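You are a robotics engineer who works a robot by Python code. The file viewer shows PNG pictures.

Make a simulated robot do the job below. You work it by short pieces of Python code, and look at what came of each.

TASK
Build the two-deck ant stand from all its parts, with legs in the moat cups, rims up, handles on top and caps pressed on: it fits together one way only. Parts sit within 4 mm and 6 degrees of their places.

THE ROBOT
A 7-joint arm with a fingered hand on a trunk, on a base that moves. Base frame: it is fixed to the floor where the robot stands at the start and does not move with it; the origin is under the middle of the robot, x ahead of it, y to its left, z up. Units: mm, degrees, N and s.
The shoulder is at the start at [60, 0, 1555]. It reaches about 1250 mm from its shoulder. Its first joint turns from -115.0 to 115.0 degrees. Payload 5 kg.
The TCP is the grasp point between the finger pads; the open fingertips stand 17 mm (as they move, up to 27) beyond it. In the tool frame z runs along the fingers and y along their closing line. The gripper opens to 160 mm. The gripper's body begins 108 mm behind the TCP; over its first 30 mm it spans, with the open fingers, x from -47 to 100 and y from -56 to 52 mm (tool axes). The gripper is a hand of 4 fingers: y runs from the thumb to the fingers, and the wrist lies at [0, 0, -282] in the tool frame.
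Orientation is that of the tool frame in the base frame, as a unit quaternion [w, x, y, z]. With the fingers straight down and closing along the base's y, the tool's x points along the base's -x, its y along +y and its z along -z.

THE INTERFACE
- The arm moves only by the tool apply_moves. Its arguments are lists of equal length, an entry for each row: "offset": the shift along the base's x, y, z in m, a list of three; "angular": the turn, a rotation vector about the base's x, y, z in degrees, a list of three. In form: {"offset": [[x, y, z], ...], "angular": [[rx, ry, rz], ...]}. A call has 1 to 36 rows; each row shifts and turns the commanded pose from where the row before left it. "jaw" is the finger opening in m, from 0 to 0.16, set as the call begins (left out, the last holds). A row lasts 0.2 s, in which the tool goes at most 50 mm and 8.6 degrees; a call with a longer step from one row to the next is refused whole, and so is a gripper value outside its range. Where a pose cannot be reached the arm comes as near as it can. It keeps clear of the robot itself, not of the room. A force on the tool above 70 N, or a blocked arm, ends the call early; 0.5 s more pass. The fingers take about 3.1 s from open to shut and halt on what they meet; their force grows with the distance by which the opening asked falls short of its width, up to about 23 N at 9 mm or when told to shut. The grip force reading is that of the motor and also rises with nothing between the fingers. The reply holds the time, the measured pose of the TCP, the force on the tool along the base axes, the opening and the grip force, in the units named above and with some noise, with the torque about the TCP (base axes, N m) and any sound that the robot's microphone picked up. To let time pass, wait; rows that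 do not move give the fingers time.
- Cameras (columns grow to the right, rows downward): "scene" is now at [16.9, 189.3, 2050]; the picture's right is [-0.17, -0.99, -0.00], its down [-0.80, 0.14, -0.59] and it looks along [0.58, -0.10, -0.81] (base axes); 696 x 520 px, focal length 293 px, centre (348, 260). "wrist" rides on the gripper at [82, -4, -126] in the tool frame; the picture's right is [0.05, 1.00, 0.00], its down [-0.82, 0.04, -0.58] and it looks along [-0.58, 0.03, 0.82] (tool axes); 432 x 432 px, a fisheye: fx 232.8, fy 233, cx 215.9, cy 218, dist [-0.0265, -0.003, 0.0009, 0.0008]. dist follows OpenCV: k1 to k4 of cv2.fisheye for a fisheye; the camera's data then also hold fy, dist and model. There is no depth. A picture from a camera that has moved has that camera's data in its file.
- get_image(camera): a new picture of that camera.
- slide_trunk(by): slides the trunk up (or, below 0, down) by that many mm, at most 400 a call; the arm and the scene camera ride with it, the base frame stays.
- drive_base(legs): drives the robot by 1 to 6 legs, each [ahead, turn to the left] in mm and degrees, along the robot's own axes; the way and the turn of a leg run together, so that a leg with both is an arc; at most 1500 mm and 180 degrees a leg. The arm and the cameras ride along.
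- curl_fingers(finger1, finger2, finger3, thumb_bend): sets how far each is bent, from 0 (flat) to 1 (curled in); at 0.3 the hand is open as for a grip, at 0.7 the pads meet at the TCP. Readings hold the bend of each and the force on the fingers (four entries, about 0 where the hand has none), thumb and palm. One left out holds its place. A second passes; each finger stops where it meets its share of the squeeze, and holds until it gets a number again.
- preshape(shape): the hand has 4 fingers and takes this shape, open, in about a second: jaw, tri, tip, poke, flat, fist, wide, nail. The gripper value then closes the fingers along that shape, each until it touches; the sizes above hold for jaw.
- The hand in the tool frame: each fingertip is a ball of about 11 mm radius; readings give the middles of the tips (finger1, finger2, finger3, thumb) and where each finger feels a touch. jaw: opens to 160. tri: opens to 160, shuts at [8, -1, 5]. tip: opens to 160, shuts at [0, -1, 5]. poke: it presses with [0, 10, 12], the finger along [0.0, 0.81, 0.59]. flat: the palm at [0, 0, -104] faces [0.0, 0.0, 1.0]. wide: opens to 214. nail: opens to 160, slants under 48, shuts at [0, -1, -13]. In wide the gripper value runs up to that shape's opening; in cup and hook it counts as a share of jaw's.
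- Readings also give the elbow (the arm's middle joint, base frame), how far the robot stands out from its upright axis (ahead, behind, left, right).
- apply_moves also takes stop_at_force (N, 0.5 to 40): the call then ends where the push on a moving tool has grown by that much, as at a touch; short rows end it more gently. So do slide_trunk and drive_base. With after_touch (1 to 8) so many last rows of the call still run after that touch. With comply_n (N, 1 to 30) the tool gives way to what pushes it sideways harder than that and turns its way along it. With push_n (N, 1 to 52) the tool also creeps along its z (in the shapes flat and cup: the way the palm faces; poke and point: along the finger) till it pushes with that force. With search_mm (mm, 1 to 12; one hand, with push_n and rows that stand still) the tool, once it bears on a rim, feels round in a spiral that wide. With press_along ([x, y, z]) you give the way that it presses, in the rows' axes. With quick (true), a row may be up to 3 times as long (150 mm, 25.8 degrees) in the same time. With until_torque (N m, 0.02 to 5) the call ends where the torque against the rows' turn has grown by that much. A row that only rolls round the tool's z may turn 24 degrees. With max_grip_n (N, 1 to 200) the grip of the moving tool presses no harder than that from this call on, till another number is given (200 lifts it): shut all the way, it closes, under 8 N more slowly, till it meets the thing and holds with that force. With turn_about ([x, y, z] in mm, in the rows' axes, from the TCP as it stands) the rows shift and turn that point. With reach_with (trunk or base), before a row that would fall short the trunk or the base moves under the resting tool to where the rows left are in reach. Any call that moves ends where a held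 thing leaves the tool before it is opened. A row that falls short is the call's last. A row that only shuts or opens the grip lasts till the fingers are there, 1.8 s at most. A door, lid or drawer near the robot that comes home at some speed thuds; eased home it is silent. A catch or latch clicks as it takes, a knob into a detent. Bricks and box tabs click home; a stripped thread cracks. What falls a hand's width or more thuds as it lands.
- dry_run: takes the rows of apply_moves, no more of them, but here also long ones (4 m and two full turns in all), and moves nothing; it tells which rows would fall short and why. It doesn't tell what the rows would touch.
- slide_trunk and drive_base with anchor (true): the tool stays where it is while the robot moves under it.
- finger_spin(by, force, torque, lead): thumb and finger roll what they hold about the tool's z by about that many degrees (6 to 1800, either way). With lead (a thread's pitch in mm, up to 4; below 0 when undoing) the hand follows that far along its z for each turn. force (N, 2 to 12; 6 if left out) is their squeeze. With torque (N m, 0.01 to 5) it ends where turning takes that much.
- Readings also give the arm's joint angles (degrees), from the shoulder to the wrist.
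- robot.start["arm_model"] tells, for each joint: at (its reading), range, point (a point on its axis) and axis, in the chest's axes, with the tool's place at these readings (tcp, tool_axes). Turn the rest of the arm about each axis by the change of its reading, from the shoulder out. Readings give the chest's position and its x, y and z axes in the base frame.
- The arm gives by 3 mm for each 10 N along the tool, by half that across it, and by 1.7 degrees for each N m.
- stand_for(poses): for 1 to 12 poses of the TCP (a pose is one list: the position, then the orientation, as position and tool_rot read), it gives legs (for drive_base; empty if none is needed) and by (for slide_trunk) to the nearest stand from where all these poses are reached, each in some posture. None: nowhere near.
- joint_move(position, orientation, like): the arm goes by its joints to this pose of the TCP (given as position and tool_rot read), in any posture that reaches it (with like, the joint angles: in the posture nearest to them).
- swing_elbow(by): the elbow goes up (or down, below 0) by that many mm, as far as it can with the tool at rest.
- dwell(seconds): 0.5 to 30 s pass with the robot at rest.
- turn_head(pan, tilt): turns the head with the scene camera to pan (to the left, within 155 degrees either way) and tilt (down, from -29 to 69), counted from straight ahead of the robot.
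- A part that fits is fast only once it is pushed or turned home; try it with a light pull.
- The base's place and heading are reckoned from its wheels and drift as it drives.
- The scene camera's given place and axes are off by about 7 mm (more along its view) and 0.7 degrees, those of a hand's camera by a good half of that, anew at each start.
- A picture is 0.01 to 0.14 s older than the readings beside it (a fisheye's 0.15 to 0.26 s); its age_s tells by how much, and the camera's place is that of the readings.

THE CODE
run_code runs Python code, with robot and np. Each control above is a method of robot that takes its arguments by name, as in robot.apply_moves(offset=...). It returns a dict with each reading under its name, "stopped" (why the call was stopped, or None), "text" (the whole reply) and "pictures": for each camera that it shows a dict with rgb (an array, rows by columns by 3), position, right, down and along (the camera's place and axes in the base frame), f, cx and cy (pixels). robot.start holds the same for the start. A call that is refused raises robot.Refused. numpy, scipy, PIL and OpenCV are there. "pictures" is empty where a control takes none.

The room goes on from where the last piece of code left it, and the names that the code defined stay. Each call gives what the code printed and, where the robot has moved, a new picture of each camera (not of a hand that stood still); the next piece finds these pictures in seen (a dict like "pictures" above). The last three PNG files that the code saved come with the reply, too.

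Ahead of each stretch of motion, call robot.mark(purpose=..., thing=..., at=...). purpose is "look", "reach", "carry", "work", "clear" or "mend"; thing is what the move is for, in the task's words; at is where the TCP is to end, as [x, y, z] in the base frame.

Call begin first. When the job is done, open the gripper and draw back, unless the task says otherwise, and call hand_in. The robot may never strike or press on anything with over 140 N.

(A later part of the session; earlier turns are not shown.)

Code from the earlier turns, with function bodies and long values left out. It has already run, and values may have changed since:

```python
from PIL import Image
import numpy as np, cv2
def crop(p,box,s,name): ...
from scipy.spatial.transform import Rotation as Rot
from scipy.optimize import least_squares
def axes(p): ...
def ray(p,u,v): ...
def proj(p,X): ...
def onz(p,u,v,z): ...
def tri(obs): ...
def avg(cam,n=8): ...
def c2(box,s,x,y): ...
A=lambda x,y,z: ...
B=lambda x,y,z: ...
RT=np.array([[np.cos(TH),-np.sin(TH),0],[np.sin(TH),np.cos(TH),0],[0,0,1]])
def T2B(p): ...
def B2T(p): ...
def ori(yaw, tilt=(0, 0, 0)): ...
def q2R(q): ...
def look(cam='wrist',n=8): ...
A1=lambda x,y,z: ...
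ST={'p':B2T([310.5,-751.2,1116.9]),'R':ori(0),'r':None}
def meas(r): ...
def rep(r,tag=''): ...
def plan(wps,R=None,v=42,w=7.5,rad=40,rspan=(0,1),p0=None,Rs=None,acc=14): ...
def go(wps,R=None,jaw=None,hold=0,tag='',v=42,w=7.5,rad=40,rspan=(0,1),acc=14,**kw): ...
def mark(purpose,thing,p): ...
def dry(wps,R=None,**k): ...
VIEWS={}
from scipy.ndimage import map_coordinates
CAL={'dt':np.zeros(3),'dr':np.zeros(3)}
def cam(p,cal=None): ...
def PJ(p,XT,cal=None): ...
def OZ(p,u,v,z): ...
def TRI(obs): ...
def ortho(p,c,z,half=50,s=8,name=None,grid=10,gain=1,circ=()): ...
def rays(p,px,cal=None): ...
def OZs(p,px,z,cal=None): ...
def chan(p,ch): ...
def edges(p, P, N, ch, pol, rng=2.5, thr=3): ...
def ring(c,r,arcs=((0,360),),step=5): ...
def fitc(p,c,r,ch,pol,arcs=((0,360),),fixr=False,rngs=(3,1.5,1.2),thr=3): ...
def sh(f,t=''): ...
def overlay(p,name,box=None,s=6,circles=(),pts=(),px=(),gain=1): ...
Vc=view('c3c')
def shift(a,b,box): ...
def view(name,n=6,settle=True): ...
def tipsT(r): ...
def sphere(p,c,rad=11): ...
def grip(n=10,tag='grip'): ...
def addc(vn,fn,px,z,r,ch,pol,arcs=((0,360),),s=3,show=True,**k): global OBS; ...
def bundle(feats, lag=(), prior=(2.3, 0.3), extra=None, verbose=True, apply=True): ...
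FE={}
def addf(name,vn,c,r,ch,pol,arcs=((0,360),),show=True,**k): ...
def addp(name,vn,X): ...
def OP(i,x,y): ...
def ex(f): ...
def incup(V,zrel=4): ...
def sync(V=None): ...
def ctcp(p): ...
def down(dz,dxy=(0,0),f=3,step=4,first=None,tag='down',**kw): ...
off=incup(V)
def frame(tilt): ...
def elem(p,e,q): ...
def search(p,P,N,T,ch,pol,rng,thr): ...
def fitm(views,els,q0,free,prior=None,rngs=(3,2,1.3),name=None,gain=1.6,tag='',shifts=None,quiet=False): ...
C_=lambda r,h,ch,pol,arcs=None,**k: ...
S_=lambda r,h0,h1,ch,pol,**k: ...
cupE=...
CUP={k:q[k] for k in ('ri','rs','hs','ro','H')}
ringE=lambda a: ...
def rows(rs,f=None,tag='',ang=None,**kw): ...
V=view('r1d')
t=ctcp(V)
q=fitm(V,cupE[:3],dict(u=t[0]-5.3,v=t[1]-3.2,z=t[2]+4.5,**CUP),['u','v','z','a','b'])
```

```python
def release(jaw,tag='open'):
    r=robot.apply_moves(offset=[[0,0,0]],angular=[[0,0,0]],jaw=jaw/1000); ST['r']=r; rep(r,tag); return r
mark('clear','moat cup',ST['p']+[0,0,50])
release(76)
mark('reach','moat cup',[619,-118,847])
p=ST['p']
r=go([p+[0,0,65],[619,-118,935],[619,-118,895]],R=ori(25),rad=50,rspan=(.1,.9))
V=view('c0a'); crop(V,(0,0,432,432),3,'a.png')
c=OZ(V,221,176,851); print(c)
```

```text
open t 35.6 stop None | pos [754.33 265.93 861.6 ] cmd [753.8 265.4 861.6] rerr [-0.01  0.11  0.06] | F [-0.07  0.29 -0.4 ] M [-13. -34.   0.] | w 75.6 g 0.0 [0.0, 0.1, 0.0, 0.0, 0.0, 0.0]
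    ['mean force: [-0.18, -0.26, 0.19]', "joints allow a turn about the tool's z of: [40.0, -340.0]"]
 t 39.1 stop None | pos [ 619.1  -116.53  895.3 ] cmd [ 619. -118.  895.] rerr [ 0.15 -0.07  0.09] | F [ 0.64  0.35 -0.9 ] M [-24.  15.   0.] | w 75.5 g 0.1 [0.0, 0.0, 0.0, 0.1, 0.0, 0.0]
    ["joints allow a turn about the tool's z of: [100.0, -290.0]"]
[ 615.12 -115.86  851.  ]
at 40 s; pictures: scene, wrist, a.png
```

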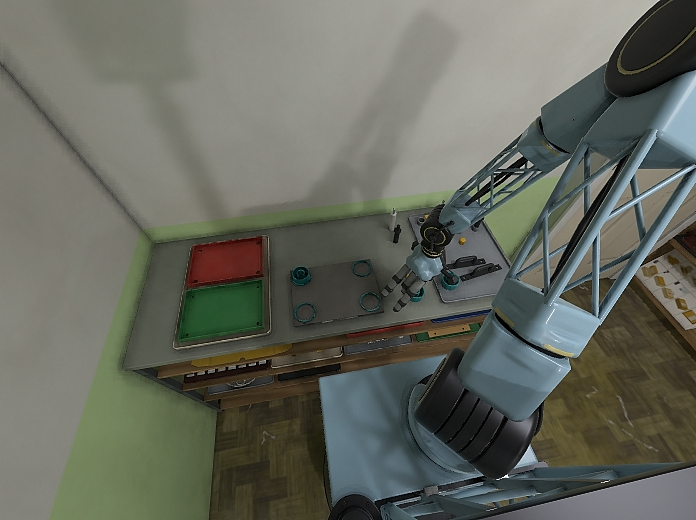

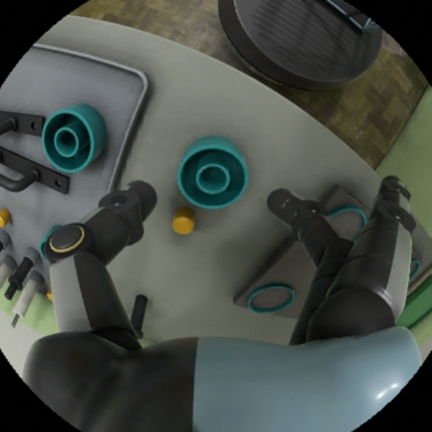

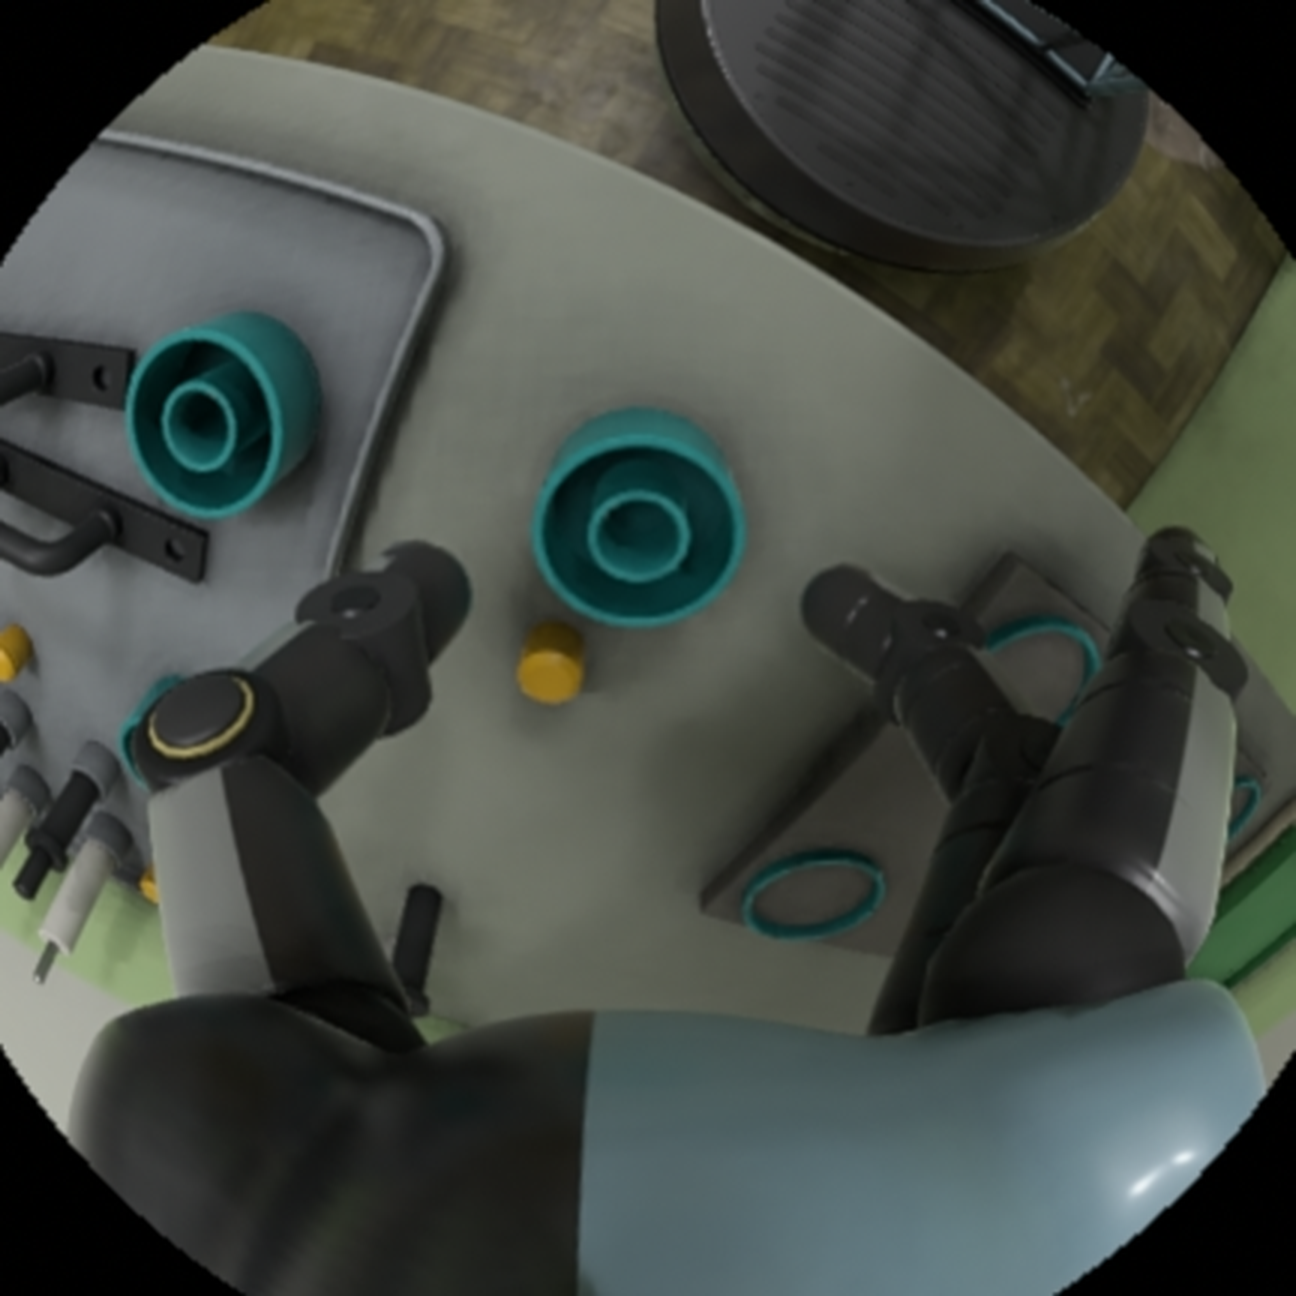

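```python
V=VIEWS['c0a']
cupF=['u','v','z']
def fitcup(V,c,tag='',free=cupF,els=None,**k):
    q=fitm(V,els or cupE[:3],dict(u=c[0],v=c[1],z=c[2],**CUP),free,tag=tag,**k); return np.array([q['u'],q['v'],q['z']]),q
c0,_=fitcup(V,OZ(V,212.5,177,851),'cup0'); c1,_=fitcup(V,OZ(V,66,141,853),'cup1')
for vn in ('c3a',):
    fitcup(VIEWS[vn],c1,'cup1 '+vn); fitcup(VIEWS[vn],(802,-255,853),'cup2 '+vn)
ortho(V,(680,-285),827.4,(50,50),8,'a.png',gain=1.5)
ortho(V,(750,44),842,(50,50),8,'b.png',gain=1.5)
```

```text
cup0 u=620.25(0.20) v=-121.05(0.12) z=851.37(0.42) med 0.17 [60, 60, 24]
cup1 u=640.30(0.28) v=-250.08(0.28) z=855.92(0.48) med 0.17 [60, 60, 24]
cup1 c3a u=639.44(1.11) v=-240.45(3.23) z=849.53(4.47) med 0.43 [25, 25, 0]
cup2 c3a u=800.41(0.58) v=-258.97(1.00) z=855.12(1.52) med 0.19 [60, 60, 24]
at 40 s; pictures: a.png, b.png
```

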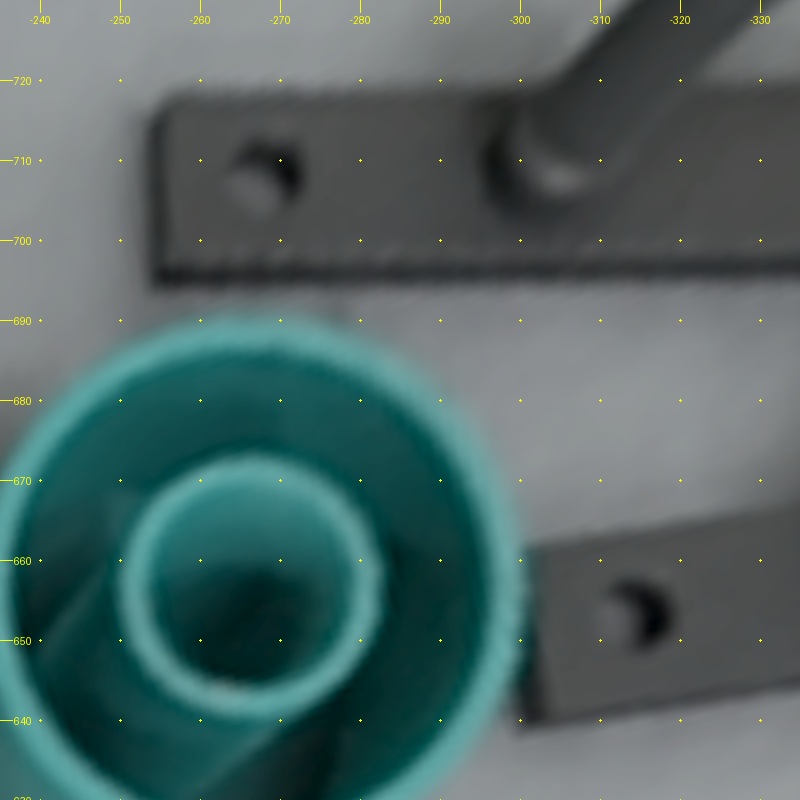

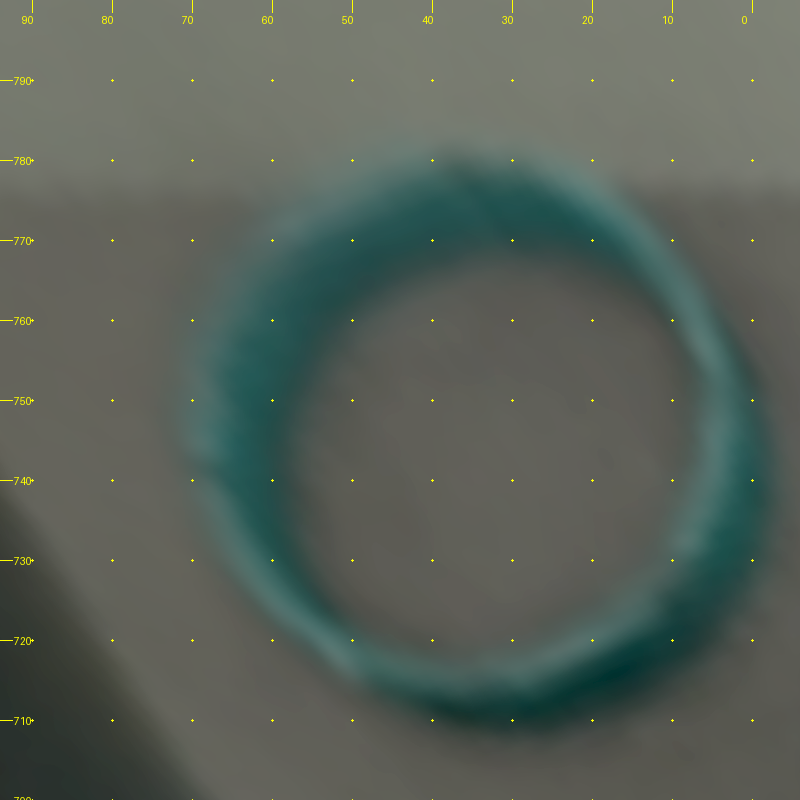

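```python
def bundle(feats,lag=(),prior=(2.3,.3),extra=None,verbose=True,apply=True,names=None,show=None):
    names=names or list(feats); vns=sorted({vn for n in names for vn,_ in feats[n]['obs']})
    x0=[*CAL['dt'],*CAL['dr']]; idx={}
    for n in names: idx[n]=slice(len(x0),len(x0)+len(feats[n]['x0'])); x0+=list(feats[n]['x0'])
    vi={}
    for vn in vns: vi[vn]=slice(len(x0),len(x0)+6); x0+=[0]*6
    AX={vn:axes(VIEWS[vn]) for vn in vns}; D={}
    for n in names:
        for vn,px in feats[n]['obs']:
            z0={'dt':np.zeros(3),'dr':np.zeros(3)}; o,d=rays(VIEWS[vn],px,z0); D[n,vn]=(d@RT.T)@AX[vn]
    def res(x):
        out=[x[:3]/prior[0],x[3:6]/prior[1]]; PO={}
        for vn in vns:
            s=x[vi[vn]]; out+=[s[:3]/(3 if vn in lag else .55),s[3:]/(.2 if vn in lag else .08)]
            PO[vn]=(B2T(VIEWS[vn]['position']+AX[vn]@x[:3])+s[:3],RT.T@AX[vn]@Rot.from_rotvec(np.radians(x[3:6]+s[3:])).as_matrix())
        for n in names:
            f=x[idx[n]]
            for vn,px in feats[n]['obs']:
                o,M=PO[vn]; d=D[n,vn]@M.T
                if len(f)==3: e=f-o; out.append((e/np.linalg.norm(e)-d[0])*233/feats[n].get('sig',.4))
                else:
                    t=(f[2]-o[2])/d[:,2]; X=o+d*t[:,None]
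                    out.append((np.hypot(X[:,0]-f[0],X[:,1]-f[1])-f[3])/t*233/(.25*np.sqrt(max(1,len(px)/5))))
        if extra: out.append(np.array(extra({n:x[idx[n]] for n in names},PO)))
        return np.concatenate(out)
    s=least_squares(res,np.array(x0,float),loss='soft_l1',f_scale=1.5,max_nfev=40); x=s.x; sd=np.sqrt(np.diag(np.linalg.pinv(s.jac.T@s.jac)))
    if verbose:
        print('cost',round(s.cost,1),'dt',x[:3],sd[:3],'dr',x[3:6],sd[3:6],'dt in bench axes at yaw0',B2T(axes(Vc)@x[:3]))
        for n in (show or names): print('  ',n,x[idx[n]],sd[idx[n]])
        print('  shifts',{vn:np.round(x[vi[vn]][:3],1).tolist() for vn in vns})
    if apply: CAL['dt'],CAL['dr']=x[:3].copy(),x[3:6].copy()
    for n in names: feats[n]['x0']=x[idx[n]].copy()
    return {n:x[idx[n]] for n in names}
def OPx(c,z,half,s,x,y): return np.array([c[0]+half-y/s,c[1]+half-x/s,z])
for k,q_ in dict(hA2=(266,176),hB2=(636,614),hA_l2=(168,266),hB_l2=(547,712)).items(): addp(k,'c0a',OPx((680,-285),827.4,50,8,*q_))
addp('hA2','c3a',OP(0,90,108))
addf('rFR','c0a',(746.5,36,842),32.5,'G',2,((90,330),)); addf('rFR','r1a',(750.7,41.2,838),33.3,'G',2)
addf('rFL','r1a',(750.3,262.2,838),33.3,'G',2,((55,305),))
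for vn in ('r1b','r1c'): addf('rFL',vn,(750.8,263.2,838),33.3,'G',2,((115,245),))
for vn in ('r1a','r1b','r1c','r1d'): addf('rNL',vn,(610.3,262.8,838),33.3,'G',2,((-80,80),))
addf('rNR','r1a',(609.8,40.8,838),33.3,'G',2,((-50,100),))
addf('cup1in','c0a',c1,25.8,'G',1); addf('cup1s','c0a',c1,11.1,'G',1)
c=OZ(VIEWS['c3a'],*c2((0,0),3,1089,193),852); addf('cup1in','c3a',c,26,'G',1); addf('cup1s','c3a',c,11.1,'G',1)
addf('cup0in','c0a',c0,25.8,'G',1); addf('cup0s','c0a',c0,11.1,'G',1)
def ex(f,PO):
    zs=[f[k][2] for k in f if k.startswith('h')]; rz=[f[k][2] for k in f if k.startswith('r')]; rr=[f[k][3] for k in f if k.startswith('r')]
    o=[(z-np.mean(zs))/.2 for z in zs]+[(np.mean(zs)-828)/1.2,(f['cup3in'][2]-f['cup3out'][2])/.3]+[(z-np.mean(rz))/.2 for z in rz]+[(z-np.mean(rr))/.2 for z in rr]+[(np.mean(rz)-842.5)/1.2]
    for k in f:
        if k.startswith('cup') and k.endswith('in'):
            o+=[(f[k][3]-f['cup3in'][3])/.12,*(f[k][:3]-f[k[:-2]+'s'][:3])/.4]
    o+=[(f['cup1in'][2]-f['cup3in'][2])/.2]
    D=np.linalg.norm(f['hB1']-f['hB2']); o+=[(np.linalg.norm(f['hA1']-f['hA2'])-D)/.4,(np.linalg.norm(f['rFL'][:2]-f['rNL'][:2])-D)/.3,(np.linalg.norm(f['rFR'][:2]-f['rNR'][:2])-D)/.5]
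    return o
res=bundle(FE,lag=('c3a',),extra=ex,apply=True)
print(np.linalg.norm(res['hB1']-res['hB2']))
```

```text
c0a rFR [747.59, 36.37, 842.0] r 32.18 rms 0.28 n 43
r1a rFR [750.69, 41.24, 838.0] r 33.34 rms 0.23 n 69
r1a rFL [750.35, 262.23, 838.0] r 33.26 rms 0.19 n 45
r1b rFL [750.74, 263.28, 838.0] r 33.26 rms 0.26 n 24
r1c rFL [749.15, 263.47, 838.0] r 31.93 rms 0.28 n 24
r1a rNL [610.3, 262.41, 838.0] r 33.27 rms 0.22 n 32
r1b rNL [612.13, 263.48, 838.0] r 32.75 rms 0.23 n 30
r1c rNL [611.91, 264.25, 838.0] r 32.68 rms 0.25 n 30
r1d rNL [612.17, 263.57, 838.0] r 32.36 rms 0.11 n 28
r1a rNR [609.97, 40.85, 838.0] r 33.46 rms 0.16 n 30
c0a cup1in [640.25, -250.09, 855.92] r 25.74 rms 0.11 n 72
c0a cup1s [640.42, -250.12, 855.92] r 11.07 rms 0.15 n 72
c3a cup1in [642.9, -257.07, 852.0] r 26.21 rms 0.16 n 72
c3a cup1s [643.0, -257.07, 852.0] r 11.00 rms 0.18 n 72
c0a cup0in [620.2, -121.05, 851.37] r 25.79 rms 0.12 n 72
c0a cup0s [620.35, -120.97, 851.37] r 11.05 rms 0.15 n 72
cost 73.8 dt [ 2.75  2.38 -2.8 ] [1.68 1.82 1.4 ] dr [-0.1   0.28  0.05] [0.15 0.12 0.08] dt in bench axes at yaw0 [0.18 2.77 3.66]
   hA_r1 [ 721.47 -418.34  828.59] [1.98 1.67 1.1 ]
   hA_r2 [ 699.87 -418.77  828.59] [1.96 1.66 1.1 ]
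   hA_l2 [ 697.46 -252.9   828.57] [2.07 1.67 1.09]
   hB_r2 [ 665.98 -464.32  828.58] [1.9  1.68 1.1 ]
   hB_l2 [ 640.43 -300.67  828.61] [1.98 1.64 1.09]
   hB_l1 [ 661.33 -297.7   828.6 ] [2.01 1.67 1.1 ]
   hA1 [ 710.07 -405.23  828.58] [1.98 1.67 1.1 ]
   hB1 [ 674.28 -449.84  828.59] [1.91 1.67 1.1 ]
   hB2 [ 652.8  -311.71  828.6 ] [1.99 1.62 1.09]
   cup3in [ 781.15 -426.62  853.35   26.54] [2.07 1.7  1.14 0.1 ]
   cup3s [ 781.14 -426.59  853.71   11.4 ] [2.07 1.7  1.19 0.07]
   cup3out [ 781.27 -426.64  853.03   29.77] [2.07 1.7  1.17 0.17]
   hA2 [ 708.21 -265.38  828.58] [2.12 1.65 1.09]
   rFR [751.9   46.39 840.51  33.18] [1.84 1.89 1.19 0.12]
   rFL [751.37 266.82 840.47  33.25] [1.97 1.74 1.19 0.13]
   rNL [611.67 266.93 840.44  33.02] [1.97 1.7  1.19 0.14]
   rNR [611.85  45.96 840.5   33.12] [1.88 1.92 1.2  0.22]
   cup1in [ 642.09 -249.61  853.34   26.55] [2.   1.62 1.12 0.1 ]
   cup1s [ 642.21 -249.62  853.38   11.33] [2.01 1.62 1.13 0.1 ]
   cup0in [ 620.75 -116.45  850.04   26.54] [2.12 1.71 1.63 0.16]
   cup0s [ 620.86 -116.4   850.09   11.37] [2.13 1.71 1.67 0.13]
  shifts {'c0a': [-0.3, -0.0, -0.2], 'c3a': [-0.2, 1.1, -0.2], 'c3c': [-0.0, -0.2, 0.5], 'c3d': [-0.4, 0.3, -0.4], 'c3g': [0.6, -0.0, -0.1], 'r1a': [0.4, 0.4, -0.8], 'r1b': [-0.2, -0.0, 0.6], 'r1c': [-0.1, -0.4, 0.2], 'r1d': [0.1, -0.0, 0.4]}
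139.78574922554955
at 40 s; pictures: none, as the robot has not moved
```

```python
addf('held','r1a',(767.6+2,252.2+3,957),26.5,'G',1)
def ex2(f,PO):
    o,M=PO['r1a']; V_=VIEWS['r1a']
    # tool centre with this view's pose noise, from the uncorrected mount
    t=ctcp(V_)+(o-B2T(V_['position']+axes(V_)@CAL['dt']))*0
    return ex(f,PO)+[(f['held'][3]-f['cup3in'][3])/.1,(f['held'][1]-t[1]+1.1)/.7]
res=bundle(FE,lag=('c3a',),extra=ex2,show=['held','rFL','rFR','rNL','rNR','cup0in','cup1in','cup3in','cup3s','cup3out','hA1','hA2','hB1','hB2'])
print(res['held'][:3]-ctcp(VIEWS['r1a']))
for vn in ('c3c','c3d'):
    q=fitm(VIEWS[vn],cupE,dict(u=res['cup3in'][0],v=res['cup3in'][1],z=res['cup3in'][2],ri=26.5,rs=11.4,hs=0,ro=29.8,H=29),['u','v','ri','rs','ro','H'],tag=vn)
CUP={k:q[k] for k in ('ri','rs','hs','ro','H')}
Vc=VIEWS['c3c']; tp=ctcp(Vc)+B2T(ori(0).apply(np.array(Vc['r']['fingertips'])))
overlay(Vc,'a.png',(90,150,420,250),4.5,pts=[sphere(Vc,t)[0] for t in tp],gain=1.6)
```

```text
r1a held [768.33, 255.7, 957.0] r 25.89 rms 0.16 n 71
cost 468.4 dt [-0.13  2.89 -2.35] [0.94 1.94 1.46] dr [ 0.07  0.18 -0.  ] [0.14 0.11 0.08] dt in bench axes at yaw0 [ 1.01 -0.07  3.59]
   held [849.38 254.79 828.95  52.23] [2.23 0.79 1.2  0.28]
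   rFL [751.64 263.36 839.72  33.15] [2.05 0.83 1.32 0.13]
   rFR [752.13  43.31 839.71  33.13] [1.92 0.97 1.32 0.12]
   rNL [611.96 263.52 839.68  33.07] [2.05 0.88 1.32 0.14]
   rNR [612.19  42.63 839.73  33.1 ] [1.95 1.08 1.33 0.21]
   cup0in [ 621.52 -119.16  849.13   26.61] [2.21 1.17 1.7  0.16]
   cup1in [ 642.72 -252.57  853.19   26.6 ] [2.09 1.02 1.22 0.1 ]
   cup3in [ 781.83 -429.66  853.12   26.61] [2.15 0.94 1.23 0.1 ]
   cup3s [ 781.82 -429.64  853.49   11.42] [2.15 0.94 1.28 0.07]
   cup3out [ 781.88 -429.71  852.82   29.84] [2.15 0.94 1.26 0.17]
   hA1 [ 710.56 -408.29  828.81] [2.06 0.96 1.19]
   hA2 [ 708.7  -268.43  828.78] [2.2  1.01 1.19]
   hB1 [ 674.73 -452.9   828.81] [1.99 0.97 1.19]
   hB2 [ 653.33 -314.78  828.81] [2.07 0.98 1.19]
  shifts {'c0a': [-1.4, -0.1, -0.2], 'c3a': [0.1, 1.6, 0.2], 'c3c': [0.1, -0.1, 0.9], 'c3d': [-0.4, 0.4, -0.0], 'c3g': [0.7, 0.0, 0.2], 'r1a': [0.8, 0.4, -2.2], 'r1b': [-0.2, -0.2, 0.2], 'r1c': [-0.1, -0.6, -0.2], 'r1d': [0.2, -0.2, 0.3]}
[  76.76   -0.52 -120.45]
c3c u=781.29(0.09) v=-429.55(0.07) ri=26.46(0.08) rs=11.39(0.09) ro=29.51(0.15) H=27.92(1.19) med 0.08 [60, 59, 24, 19]
c3d u=782.40(0.07) v=-430.09(0.06) ri=26.62(0.07) rs=11.55(0.07) ro=29.54(0.14) H=28.30(0.77) med 0.18 [60, 60, 24, 19]
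at 40 s; pictures: a.png
```

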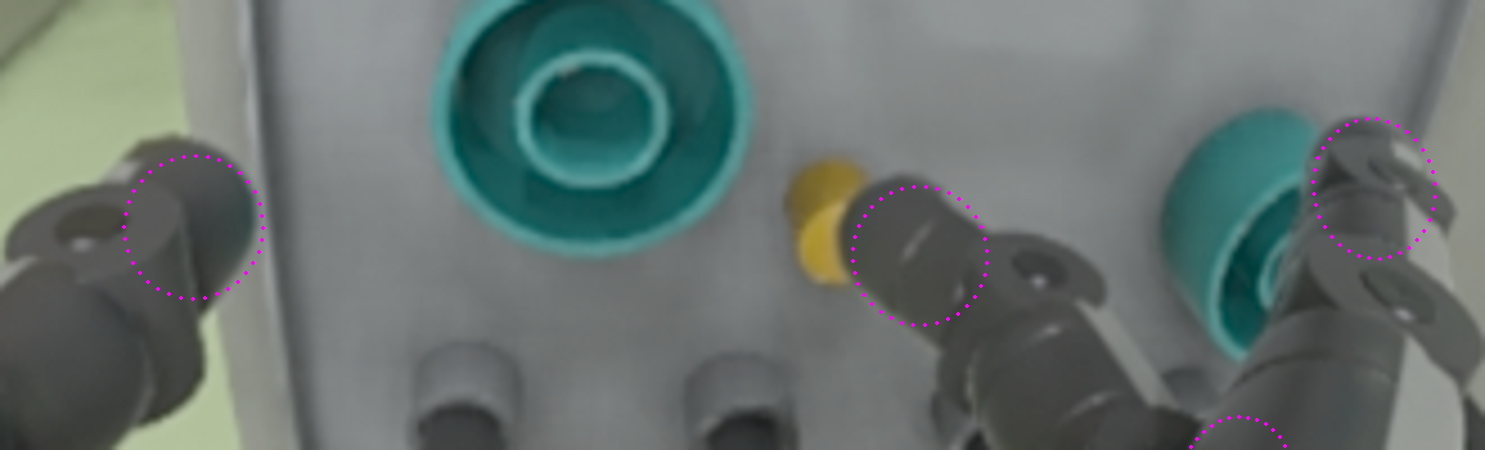

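```python
FE['pinch']=FE.pop('held'); FE['pinch']['x0']=(769,254,955,26.5)
def ex2(f,PO):
    o,M=PO['r1a']; V_=VIEWS['r1a']
    return ex(f,PO)+[(f['pinch'][3]-f['cup3in'][3])/.1,(f['pinch'][1]-ctcp(V_)[1]+1.1)/.8]
res=bundle(FE,lag=('c3a',),extra=ex2,show=['pinch','rFL','rFR','rNL','rNR','cup0in','cup1in','cup3in','cup3s','cup3out','hA1','hA2','hB1','hB2'])
print(res['pinch'][:3]-ctcp(VIEWS['r1a']))
for vn in ('c3c','c3d'):
    q=fitm(VIEWS[vn],cupE,dict(u=res['cup3in'][0],v=res['cup3in'][1],z=res['cup3in'][2],ri=26.5,rs=11.4,hs=0,ro=29.8,H=29),['u','v','ri','rs','ro','H'],tag=vn)
CUP=dict(ri=res['cup3in'][3],rs=11.45,hs=0,ro=29.6,H=28.3)
overlay(Vc,'a.png',(90,150,420,250),4.5,pts=[sphere(Vc,t)[0] for t in tp],gain=1.6)
c0,_=fitcup(V,res['cup0in'][:3],'cup0'); print(ctcp(V),V['tcp'],ST['p'])
```

```text
cost 76.8 dt [ 1.23  2.31 -2.87] [0.83 1.82 1.4 ] dr [-0.12  0.27  0.06] [0.14 0.12 0.08] dt in bench axes at yaw0 [0.17 1.24 3.67]
   pinch [770.75 254.58 953.41  26.55] [2.15 0.77 1.4  0.14]
   rFL [751.48 265.2  840.53  33.26] [1.97 0.82 1.18 0.13]
   rFR [751.99  44.73 840.59  33.17] [1.85 0.99 1.18 0.12]
   rNL [611.79 265.34 840.5   33.01] [1.98 0.82 1.18 0.14]
   rNR [611.92  44.4  840.57  33.11] [1.89 1.07 1.18 0.22]
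   cup0in [ 621.01 -117.91  849.92   26.55] [2.12 1.07 1.62 0.16]
   cup1in [ 642.27 -251.07  853.32   26.55] [2.   0.94 1.11 0.1 ]
   cup3in [ 781.27 -428.14  853.34   26.55] [2.07 0.9  1.13 0.1 ]
   cup3s [ 781.26 -428.12  853.7    11.41] [2.08 0.9  1.18 0.07]
   cup3out [ 781.39 -428.17  853.02   29.78] [2.08 0.9  1.16 0.17]
   hA1 [ 710.19 -406.72  828.56] [1.98 0.9  1.09]
   hA2 [ 708.39 -266.86  828.56] [2.12 0.95 1.09]
   hB1 [ 674.37 -451.32  828.56] [1.92 0.91 1.09]
   hB2 [ 652.95 -313.18  828.58] [2.   0.91 1.08]
  shifts {'c0a': [-0.7, -0.1, -0.3], 'c3a': [-0.2, 1.1, -0.2], 'c3c': [0.0, -0.2, 0.4], 'c3d': [-0.3, 0.3, -0.4], 'c3g': [0.7, 0.0, -0.1], 'r1a': [0.4, 0.4, -0.7], 'r1b': [-0.2, -0.1, 0.6], 'r1c': [-0.0, -0.5, 0.2], 'r1d': [0.2, -0.1, 0.4]}
[-1.87 -0.73  4.01]
c3c u=781.08(0.09) v=-427.86(0.07) ri=26.49(0.08) rs=11.41(0.09) ro=29.56(0.14) H=27.56(1.17) med 0.08 [60, 59, 24, 19]
c3d u=782.05(0.07) v=-428.51(0.06) ri=26.68(0.06) rs=11.57(0.07) ro=29.62(0.14) H=28.07(0.75) med 0.17 [60, 60, 24, 19]
cup0 u=621.92(0.21) v=-117.78(0.12) z=850.28(0.42) med 0.08 [60, 60, 24]
[ 620.12 -117.67  895.51] [ 618.95 -116.77  895.5 ] [ 619. -118.  895.]
at 40 s; pictures: a.png
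```

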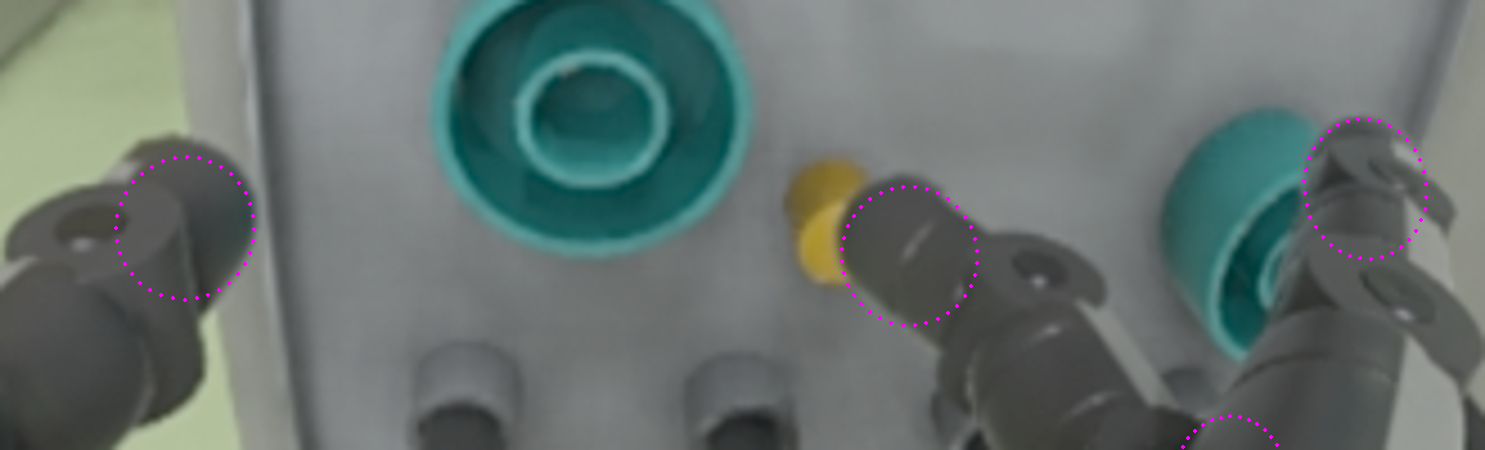

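```python
RING=dict(FL=np.array([751.5,265.2,840.5]),FR=np.array([752.0,44.6,840.5]),NL=np.array([611.8,265.3,840.5]),NR=np.array([612.0,44.4,840.5]))
def rel(V,X): return V['cmd'][0]+(np.array(X)-ctcp(V))
def tooloff(x,y,R=None): return B2T((R or ST['R']).apply([x,y,0]))
def pick_cup(V,c):
    tgt=rel(V,c)+[0,0,-4.5]+tooloff(0,0.8)
    go([tgt],v=30,acc=10,tag='down'); 
    r=grip(10); return r
def cup_over(name,key):
    V=view(name); t=ctcp(V)
    c,q=fitcup(V,t+[0,0,4.5]+tooloff(0,-.8),'cup',free=['u','v','z','a','b'],els=cupE,rngs=(4,2.5,1.3))
    bot=c-frame((q['a'],q['b']))[2]*28
    g=fitm(V,[C_(33.15,0,'G',2,((115,245),),step=4)],dict(u=RING[key][0],v=RING[key][1],z=840.5),['u','v'],tag='ring')
    d=np.array([g['u'],g['v']])-bot[:2]; print('rel',c-t,'bottom',bot,'shift',d,'prior shift',RING[key][:2]-bot[:2],'cam-cmd',t-ST['p'])
    overlay(V,'a.png',(150,110,280,260),7,circles=[(c,29.6),(bot,29.6),((g['u'],g['v'],840.5),33.15)],gain=1.5)
    return d
mark('reach','moat cup',[621,-118,846])
r=pick_cup(V,c0)
if r['grasp_force']>5 and r['width']>50:
    tgt=np.r_[RING['FR'][:2],876]+tooloff(0,0.8)
    mark('carry','moat cup',tgt-[0,0,15])
    r=go([ST['p']+[0,0,70],tgt+[0,0,40],tgt],rad=40)
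    d=cup_over('r2a','FR')
```

```text
down t 40.9 stop None | pos [ 621.83 -115.91  843.5 ] cmd [ 620.46 -117.39  845.27] rerr [0.11 0.04 0.09] | F [ 0.3   0.48 -0.4 ] M [-34.  13. -20.] | w 75.5 g 0.1 [0.1, 0.0, 0.0, 0.1, 0.1, 0.0]
    ["joints allow a turn about the tool's z of: [100.0, -300.0]"]
grip t 42.6 stop None | pos [ 621.78 -116.13  844.  ] cmd [ 620.46 -117.39  845.27] rerr [ 0.15 -0.07  0.09] | F [-0.27  0.76  0.2 ] M [-12.   8. -10.] | w 54.8 g 10.3 [0.0, 9.1, 0.0, 0.1, 9.1, 0.1]
    ['mean force: [-0.04, 0.0, 0.15]', 'touch: [-, [-0.4, 30.2, 6.1], -, [-2.4, -30.0, 4.3]]', "joints allow a turn about the tool's z of: [100.0, -300.0]"]
    tips [[30.1, 113.3, -6.2], [0.2, 37.2, 6.1], [-30.1, 113.1, -6.4], [-0.1, -39.9, 4.6]]
 t 45.1 stop None | pos [752.05  46.68 874.8 ] cmd [751.66  45.33 876.  ] rerr [0.11 0.04 0.09] | F [ 0.28 -0.35 -0.3 ] M [25. 26.  0.] | w 54.3 g 10.0 [0.1, 9.2, 0.0, 0.0, 9.0, 0.0]
    ['touch: [-, [-0.6, 29.8, 5.7], -, [-1.3, -29.7, 4.4]]', "joints allow a turn about the tool's z of: [80.0, -300.0]"]
cup u=751.81(0.14) v=45.43(0.09) z=880.73(0.25) a=0.31(0.32) b=0.29(0.38) med 0.17 [60, 60, 24, 19]
ring u=752.32(0.18) v=45.37(0.19) med 0.26 [32]
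rel [ 0.25 -1.47  5.68] bottom [751.66  45.29 852.73] shift [0.66 0.08] prior shift [ 0.34 -0.69] cam-cmd [-0.1   1.58 -0.95]
at 46 s; pictures: scene, wrist, a.png
```

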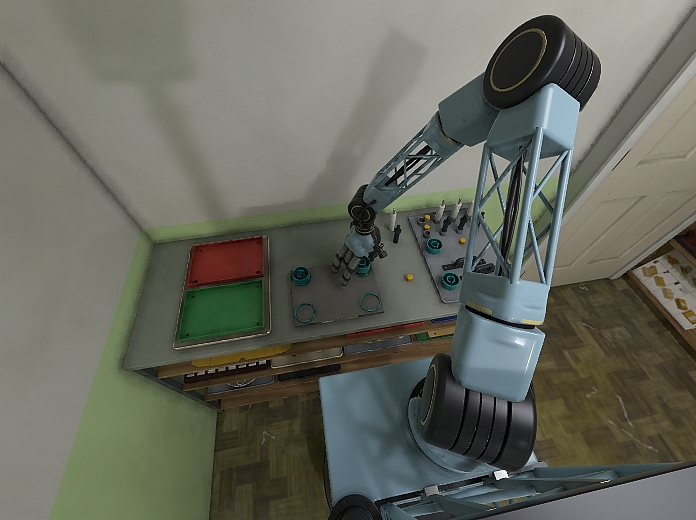

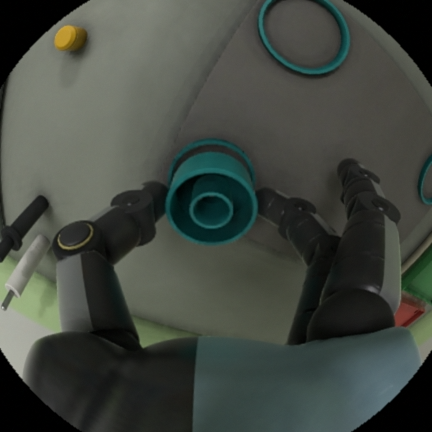

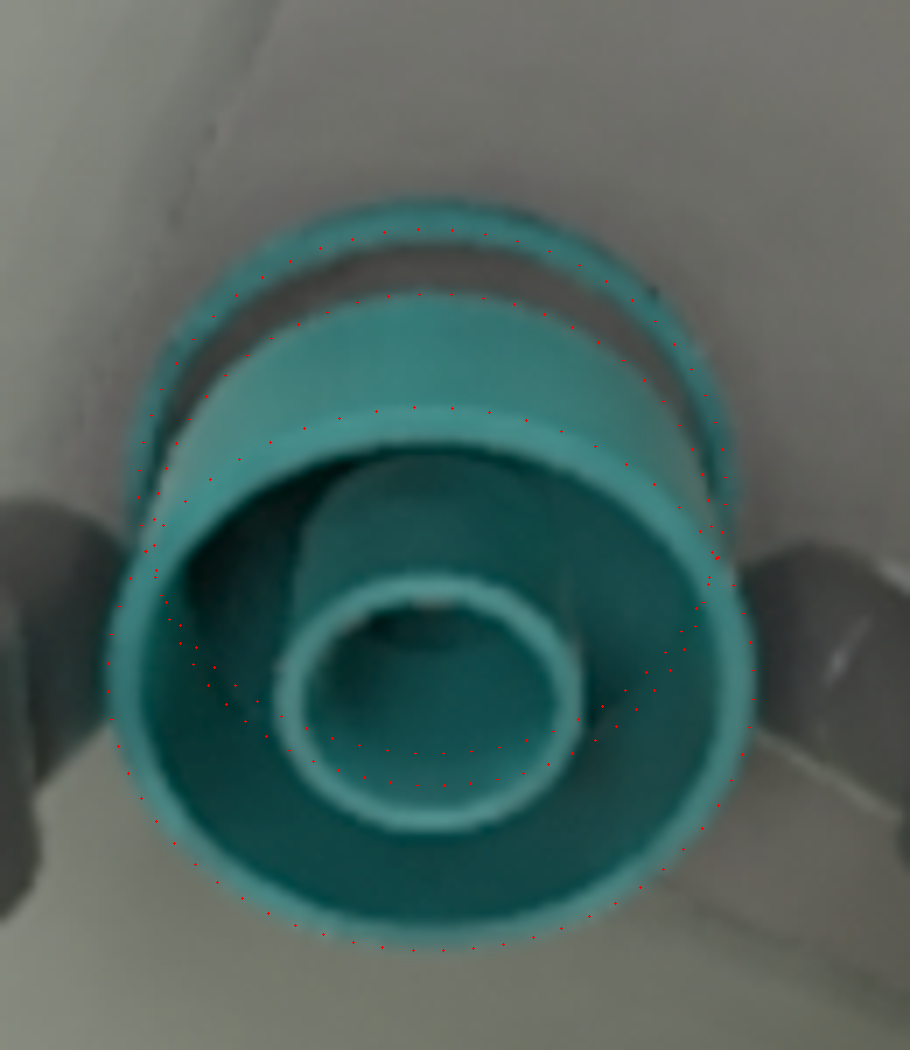

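```python
for vn in ('r1b','r1c','r1d'):
    V=VIEWS[vn]; t=ctcp(V)
    c,q=fitcup(V,t+[-1.9,-.7,4.3],vn,free=['u','v','z','a','b'],els=cupE if vn!='r1d' else cupE[:3],rngs=(3,2,1.3))
    bot=c-frame((q['a'],q['b']))[2]*28
    g=fitm(V,[C_(33.15,0,'G',2,((115,245),),step=4)],dict(u=751.5,v=265.5,z=840.5),['u','v'],tag='ring')
    print('  bottom',bot,'shift',np.array([g['u'],g['v']])-bot[:2])
V=VIEWS['r2a']
fitm(V,[C_('r',0,'G',2,step=4)],dict(u=612,v=44.4,z=840.5,r=33.15),['u','v','r'],tag='NR')
fitm(V,[C_('r',0,'G',2,step=4)],dict(u=612,v=44.4,z=840.5,r=33.15),['u','v','z'],tag='NR')
```

```text
r1b u=752.36(0.16) v=265.25(0.08) z=882.36(0.27) a=0.58(0.32) b=-0.10(0.45) med 0.19 [57, 60, 24, 19]
ring u=751.36(0.17) v=265.42(0.21) med 0.20 [31]
  bottom [752.07 265.3  854.36] shift [-0.71  0.12]
r1c u=751.91(0.16) v=266.12(0.08) z=871.03(0.27) a=-2.23(0.33) b=-0.17(0.42) med 0.18 [56, 60, 24, 19]
ring u=751.55(0.16) v=265.51(0.21) med 0.20 [33]
  bottom [753.   266.2  843.05] shift [-1.46 -0.69]
r1d u=751.98(0.33) v=265.49(0.08) z=866.54(0.55) a=1.46(0.54) b=0.27(0.49) med 0.18 [58, 60, 24]
ring u=753.06(0.19) v=265.70(0.24) med 0.25 [32]
  bottom [751.27 265.35 838.55] shift [1.8  0.35]
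NR u=611.70(0.14) v=45.29(0.16) r=33.68(0.12) med 0.19 [69]
NR u=612.75(0.19) v=44.71(0.26) z=843.06(0.58) med 0.19 [69]
at 46 s; pictures: none, as the robot has not moved
```

```python
r=down(19,(0.5,0),f=3.5,first=4)
V=view('r2b'); rep(V['r']); t=ctcp(V)
c,q=fitcup(V,t+[0.3,-1.4,5.6],'cup',free=['u','v','z','a','b'])
i1=ortho(VIEWS['c0a'],(720,-240),834,(190,130),3,gain=1.3,grid=20); i2=ortho(VIEWS['c3a'],(720,-240),834,(190,130),3,gain=1.3,grid=20)
Image.fromarray(np.hstack([i1,i2])).save('a.png')
```

```text
down t 47.1 stop stopped in row 5: the force on the tool changed by as much as was asked; the commanded pose now lies on the row's line, as far along as the tool got | pos [751.3   46.81 865.2 ] cmd [752.16  45.33 865.2 ] rerr [ 0.15 -0.07  0.09] | F [-0.95 -0.32  0.2 ] M [ -5. -22.  10.] | w 54.7 g 10.6 [0.0, 10.2, 0.1, 0.0, 10.3, 0.1]
    ['touch: [-, [-1.4, 29.8, 5.5], -, [-2.1, -31.3, 4.4]]', "joints allow a turn about the tool's z of: [80.0, -300.0]", "stopped in row 5: the force on the tool changed by as much as was asked; the commanded pose now lies on the row's line, as far along as the tool got"]
 t 47.6 stop None | pos [751.32  46.71 865.2 ] cmd [752.16  45.33 865.2 ] rerr [ 0.15 -0.07  0.09] | F [-0.96 -0.73  0.8 ] M [ 5. 22. 20.] | w 54.7 g 9.7 [0.1, 10.4, 0.1, 0.1, 10.0, 0.0]
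    ['mean force: [-0.9, -0.48, 1.16]', 'touch: [-, [-0.1, 28.2, 5.7], -, [-2.8, -30.9, 4.4]]']
cup u=751.46(0.23) v=43.73(0.13) z=870.76(0.41) a=-2.53(0.51) b=-1.44(0.49) med 0.17 [60, 60, 24]
at 48 s; pictures: scene, wrist, a.png
```

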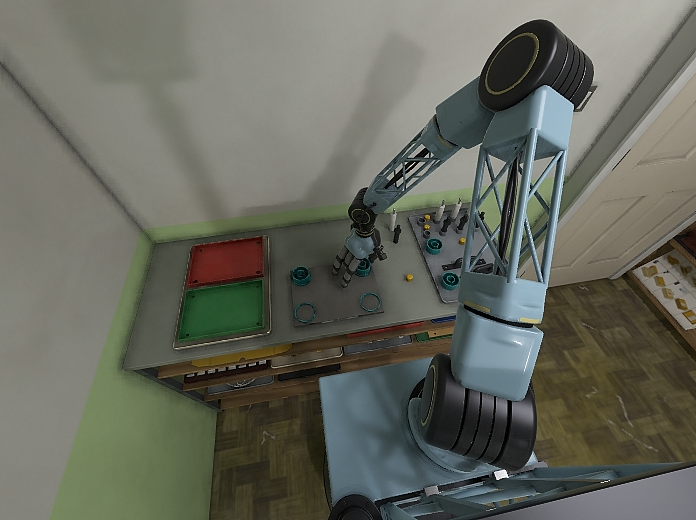

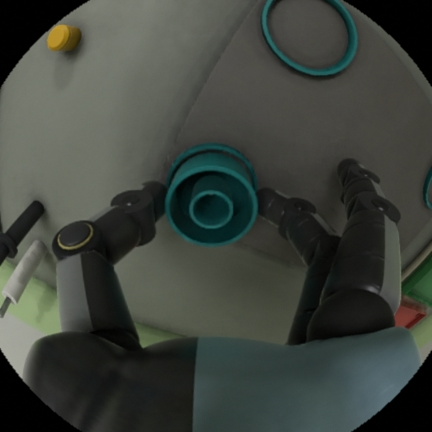

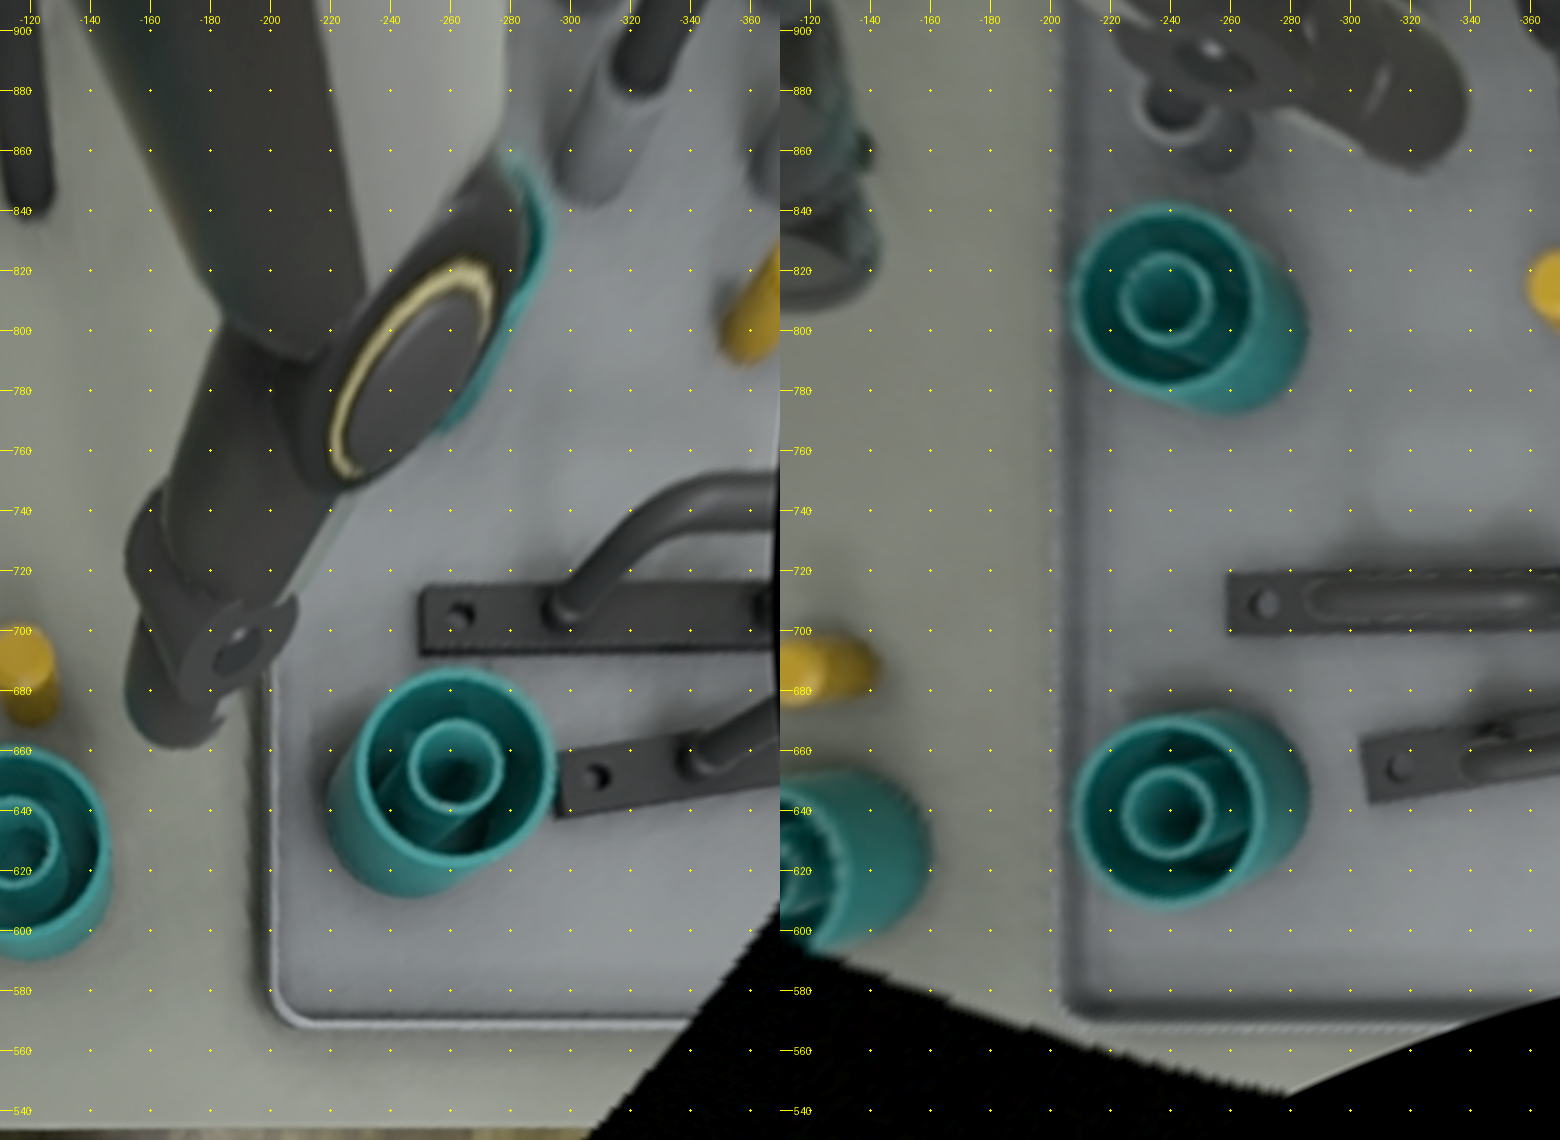

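```python
ZR=843.5
def ringfit(V,c,z=None,r=32.9):
    g=fitm(V,[C_(r,0,'G',2,((115,245),),step=4)],dict(u=c[0],v=c[1],z=z or ZR),['u','v'],tag='ring'); return np.array([g['u'],g['v']])
for vn in ('r1b','r1c','r1d','r2a','r2b'):
    V=VIEWS[vn]; t=ctcp(V)
    c,q=fitcup(V,t+([-1.9,-.7,4.3] if vn[1]=='1' else [.25,-1.47,5.7]),vn,free=['u','v','z','a','b'],els=cupE if vn!='r1d' else cupE[:3],rngs=(3,2,1.3))
    bot=c-frame((q['a'],q['b']))[2]*28
    g=ringfit(V,bot); print('  bottom',bot,'shift',g-bot[:2])
crop(V,(140,120,290,270),7,'a.png')
```

```text
r1b u=752.36(0.16) v=265.25(0.08) z=882.36(0.27) a=0.58(0.32) b=-0.10(0.45) med 0.19 [57, 60, 24, 19]
ring u=750.32(0.18) v=265.45(0.21) med 0.29 [31]
  bottom [752.07 265.3  854.36] shift [-1.75  0.14]
r1c u=751.91(0.16) v=266.12(0.08) z=871.03(0.27) a=-2.23(0.33) b=-0.17(0.42) med 0.18 [56, 60, 24, 19]
ring u=750.54(0.16) v=265.51(0.24) med 0.24 [32]
  bottom [753.   266.2  843.05] shift [-2.46 -0.69]
r1d u=751.98(0.33) v=265.49(0.08) z=866.54(0.55) a=1.46(0.54) b=0.27(0.49) med 0.18 [58, 60, 24]
ring u=751.82(0.20) v=265.93(0.25) med 0.24 [29]
  bottom [751.27 265.35 838.55] shift [0.55 0.58]
r2a u=751.82(0.14) v=45.44(0.09) z=880.71(0.25) a=0.29(0.32) b=0.28(0.38) med 0.17 [60, 60, 24, 19]
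ring u=751.27(0.21) v=44.92(0.22) med 0.29 [31]
  bottom [751.67  45.3  852.71] shift [-0.4  -0.38]
r2b u=751.81(0.14) v=43.91(0.10) z=870.11(0.25) a=-3.35(0.34) b=-1.79(0.40) med 0.18 [60, 60, 24, 19]
ring u=752.38(0.20) v=44.24(0.20) med 0.25 [29]
  bottom [753.45  44.78 842.17] shift [-1.07 -0.54]
at 48 s; pictures: a.png
```

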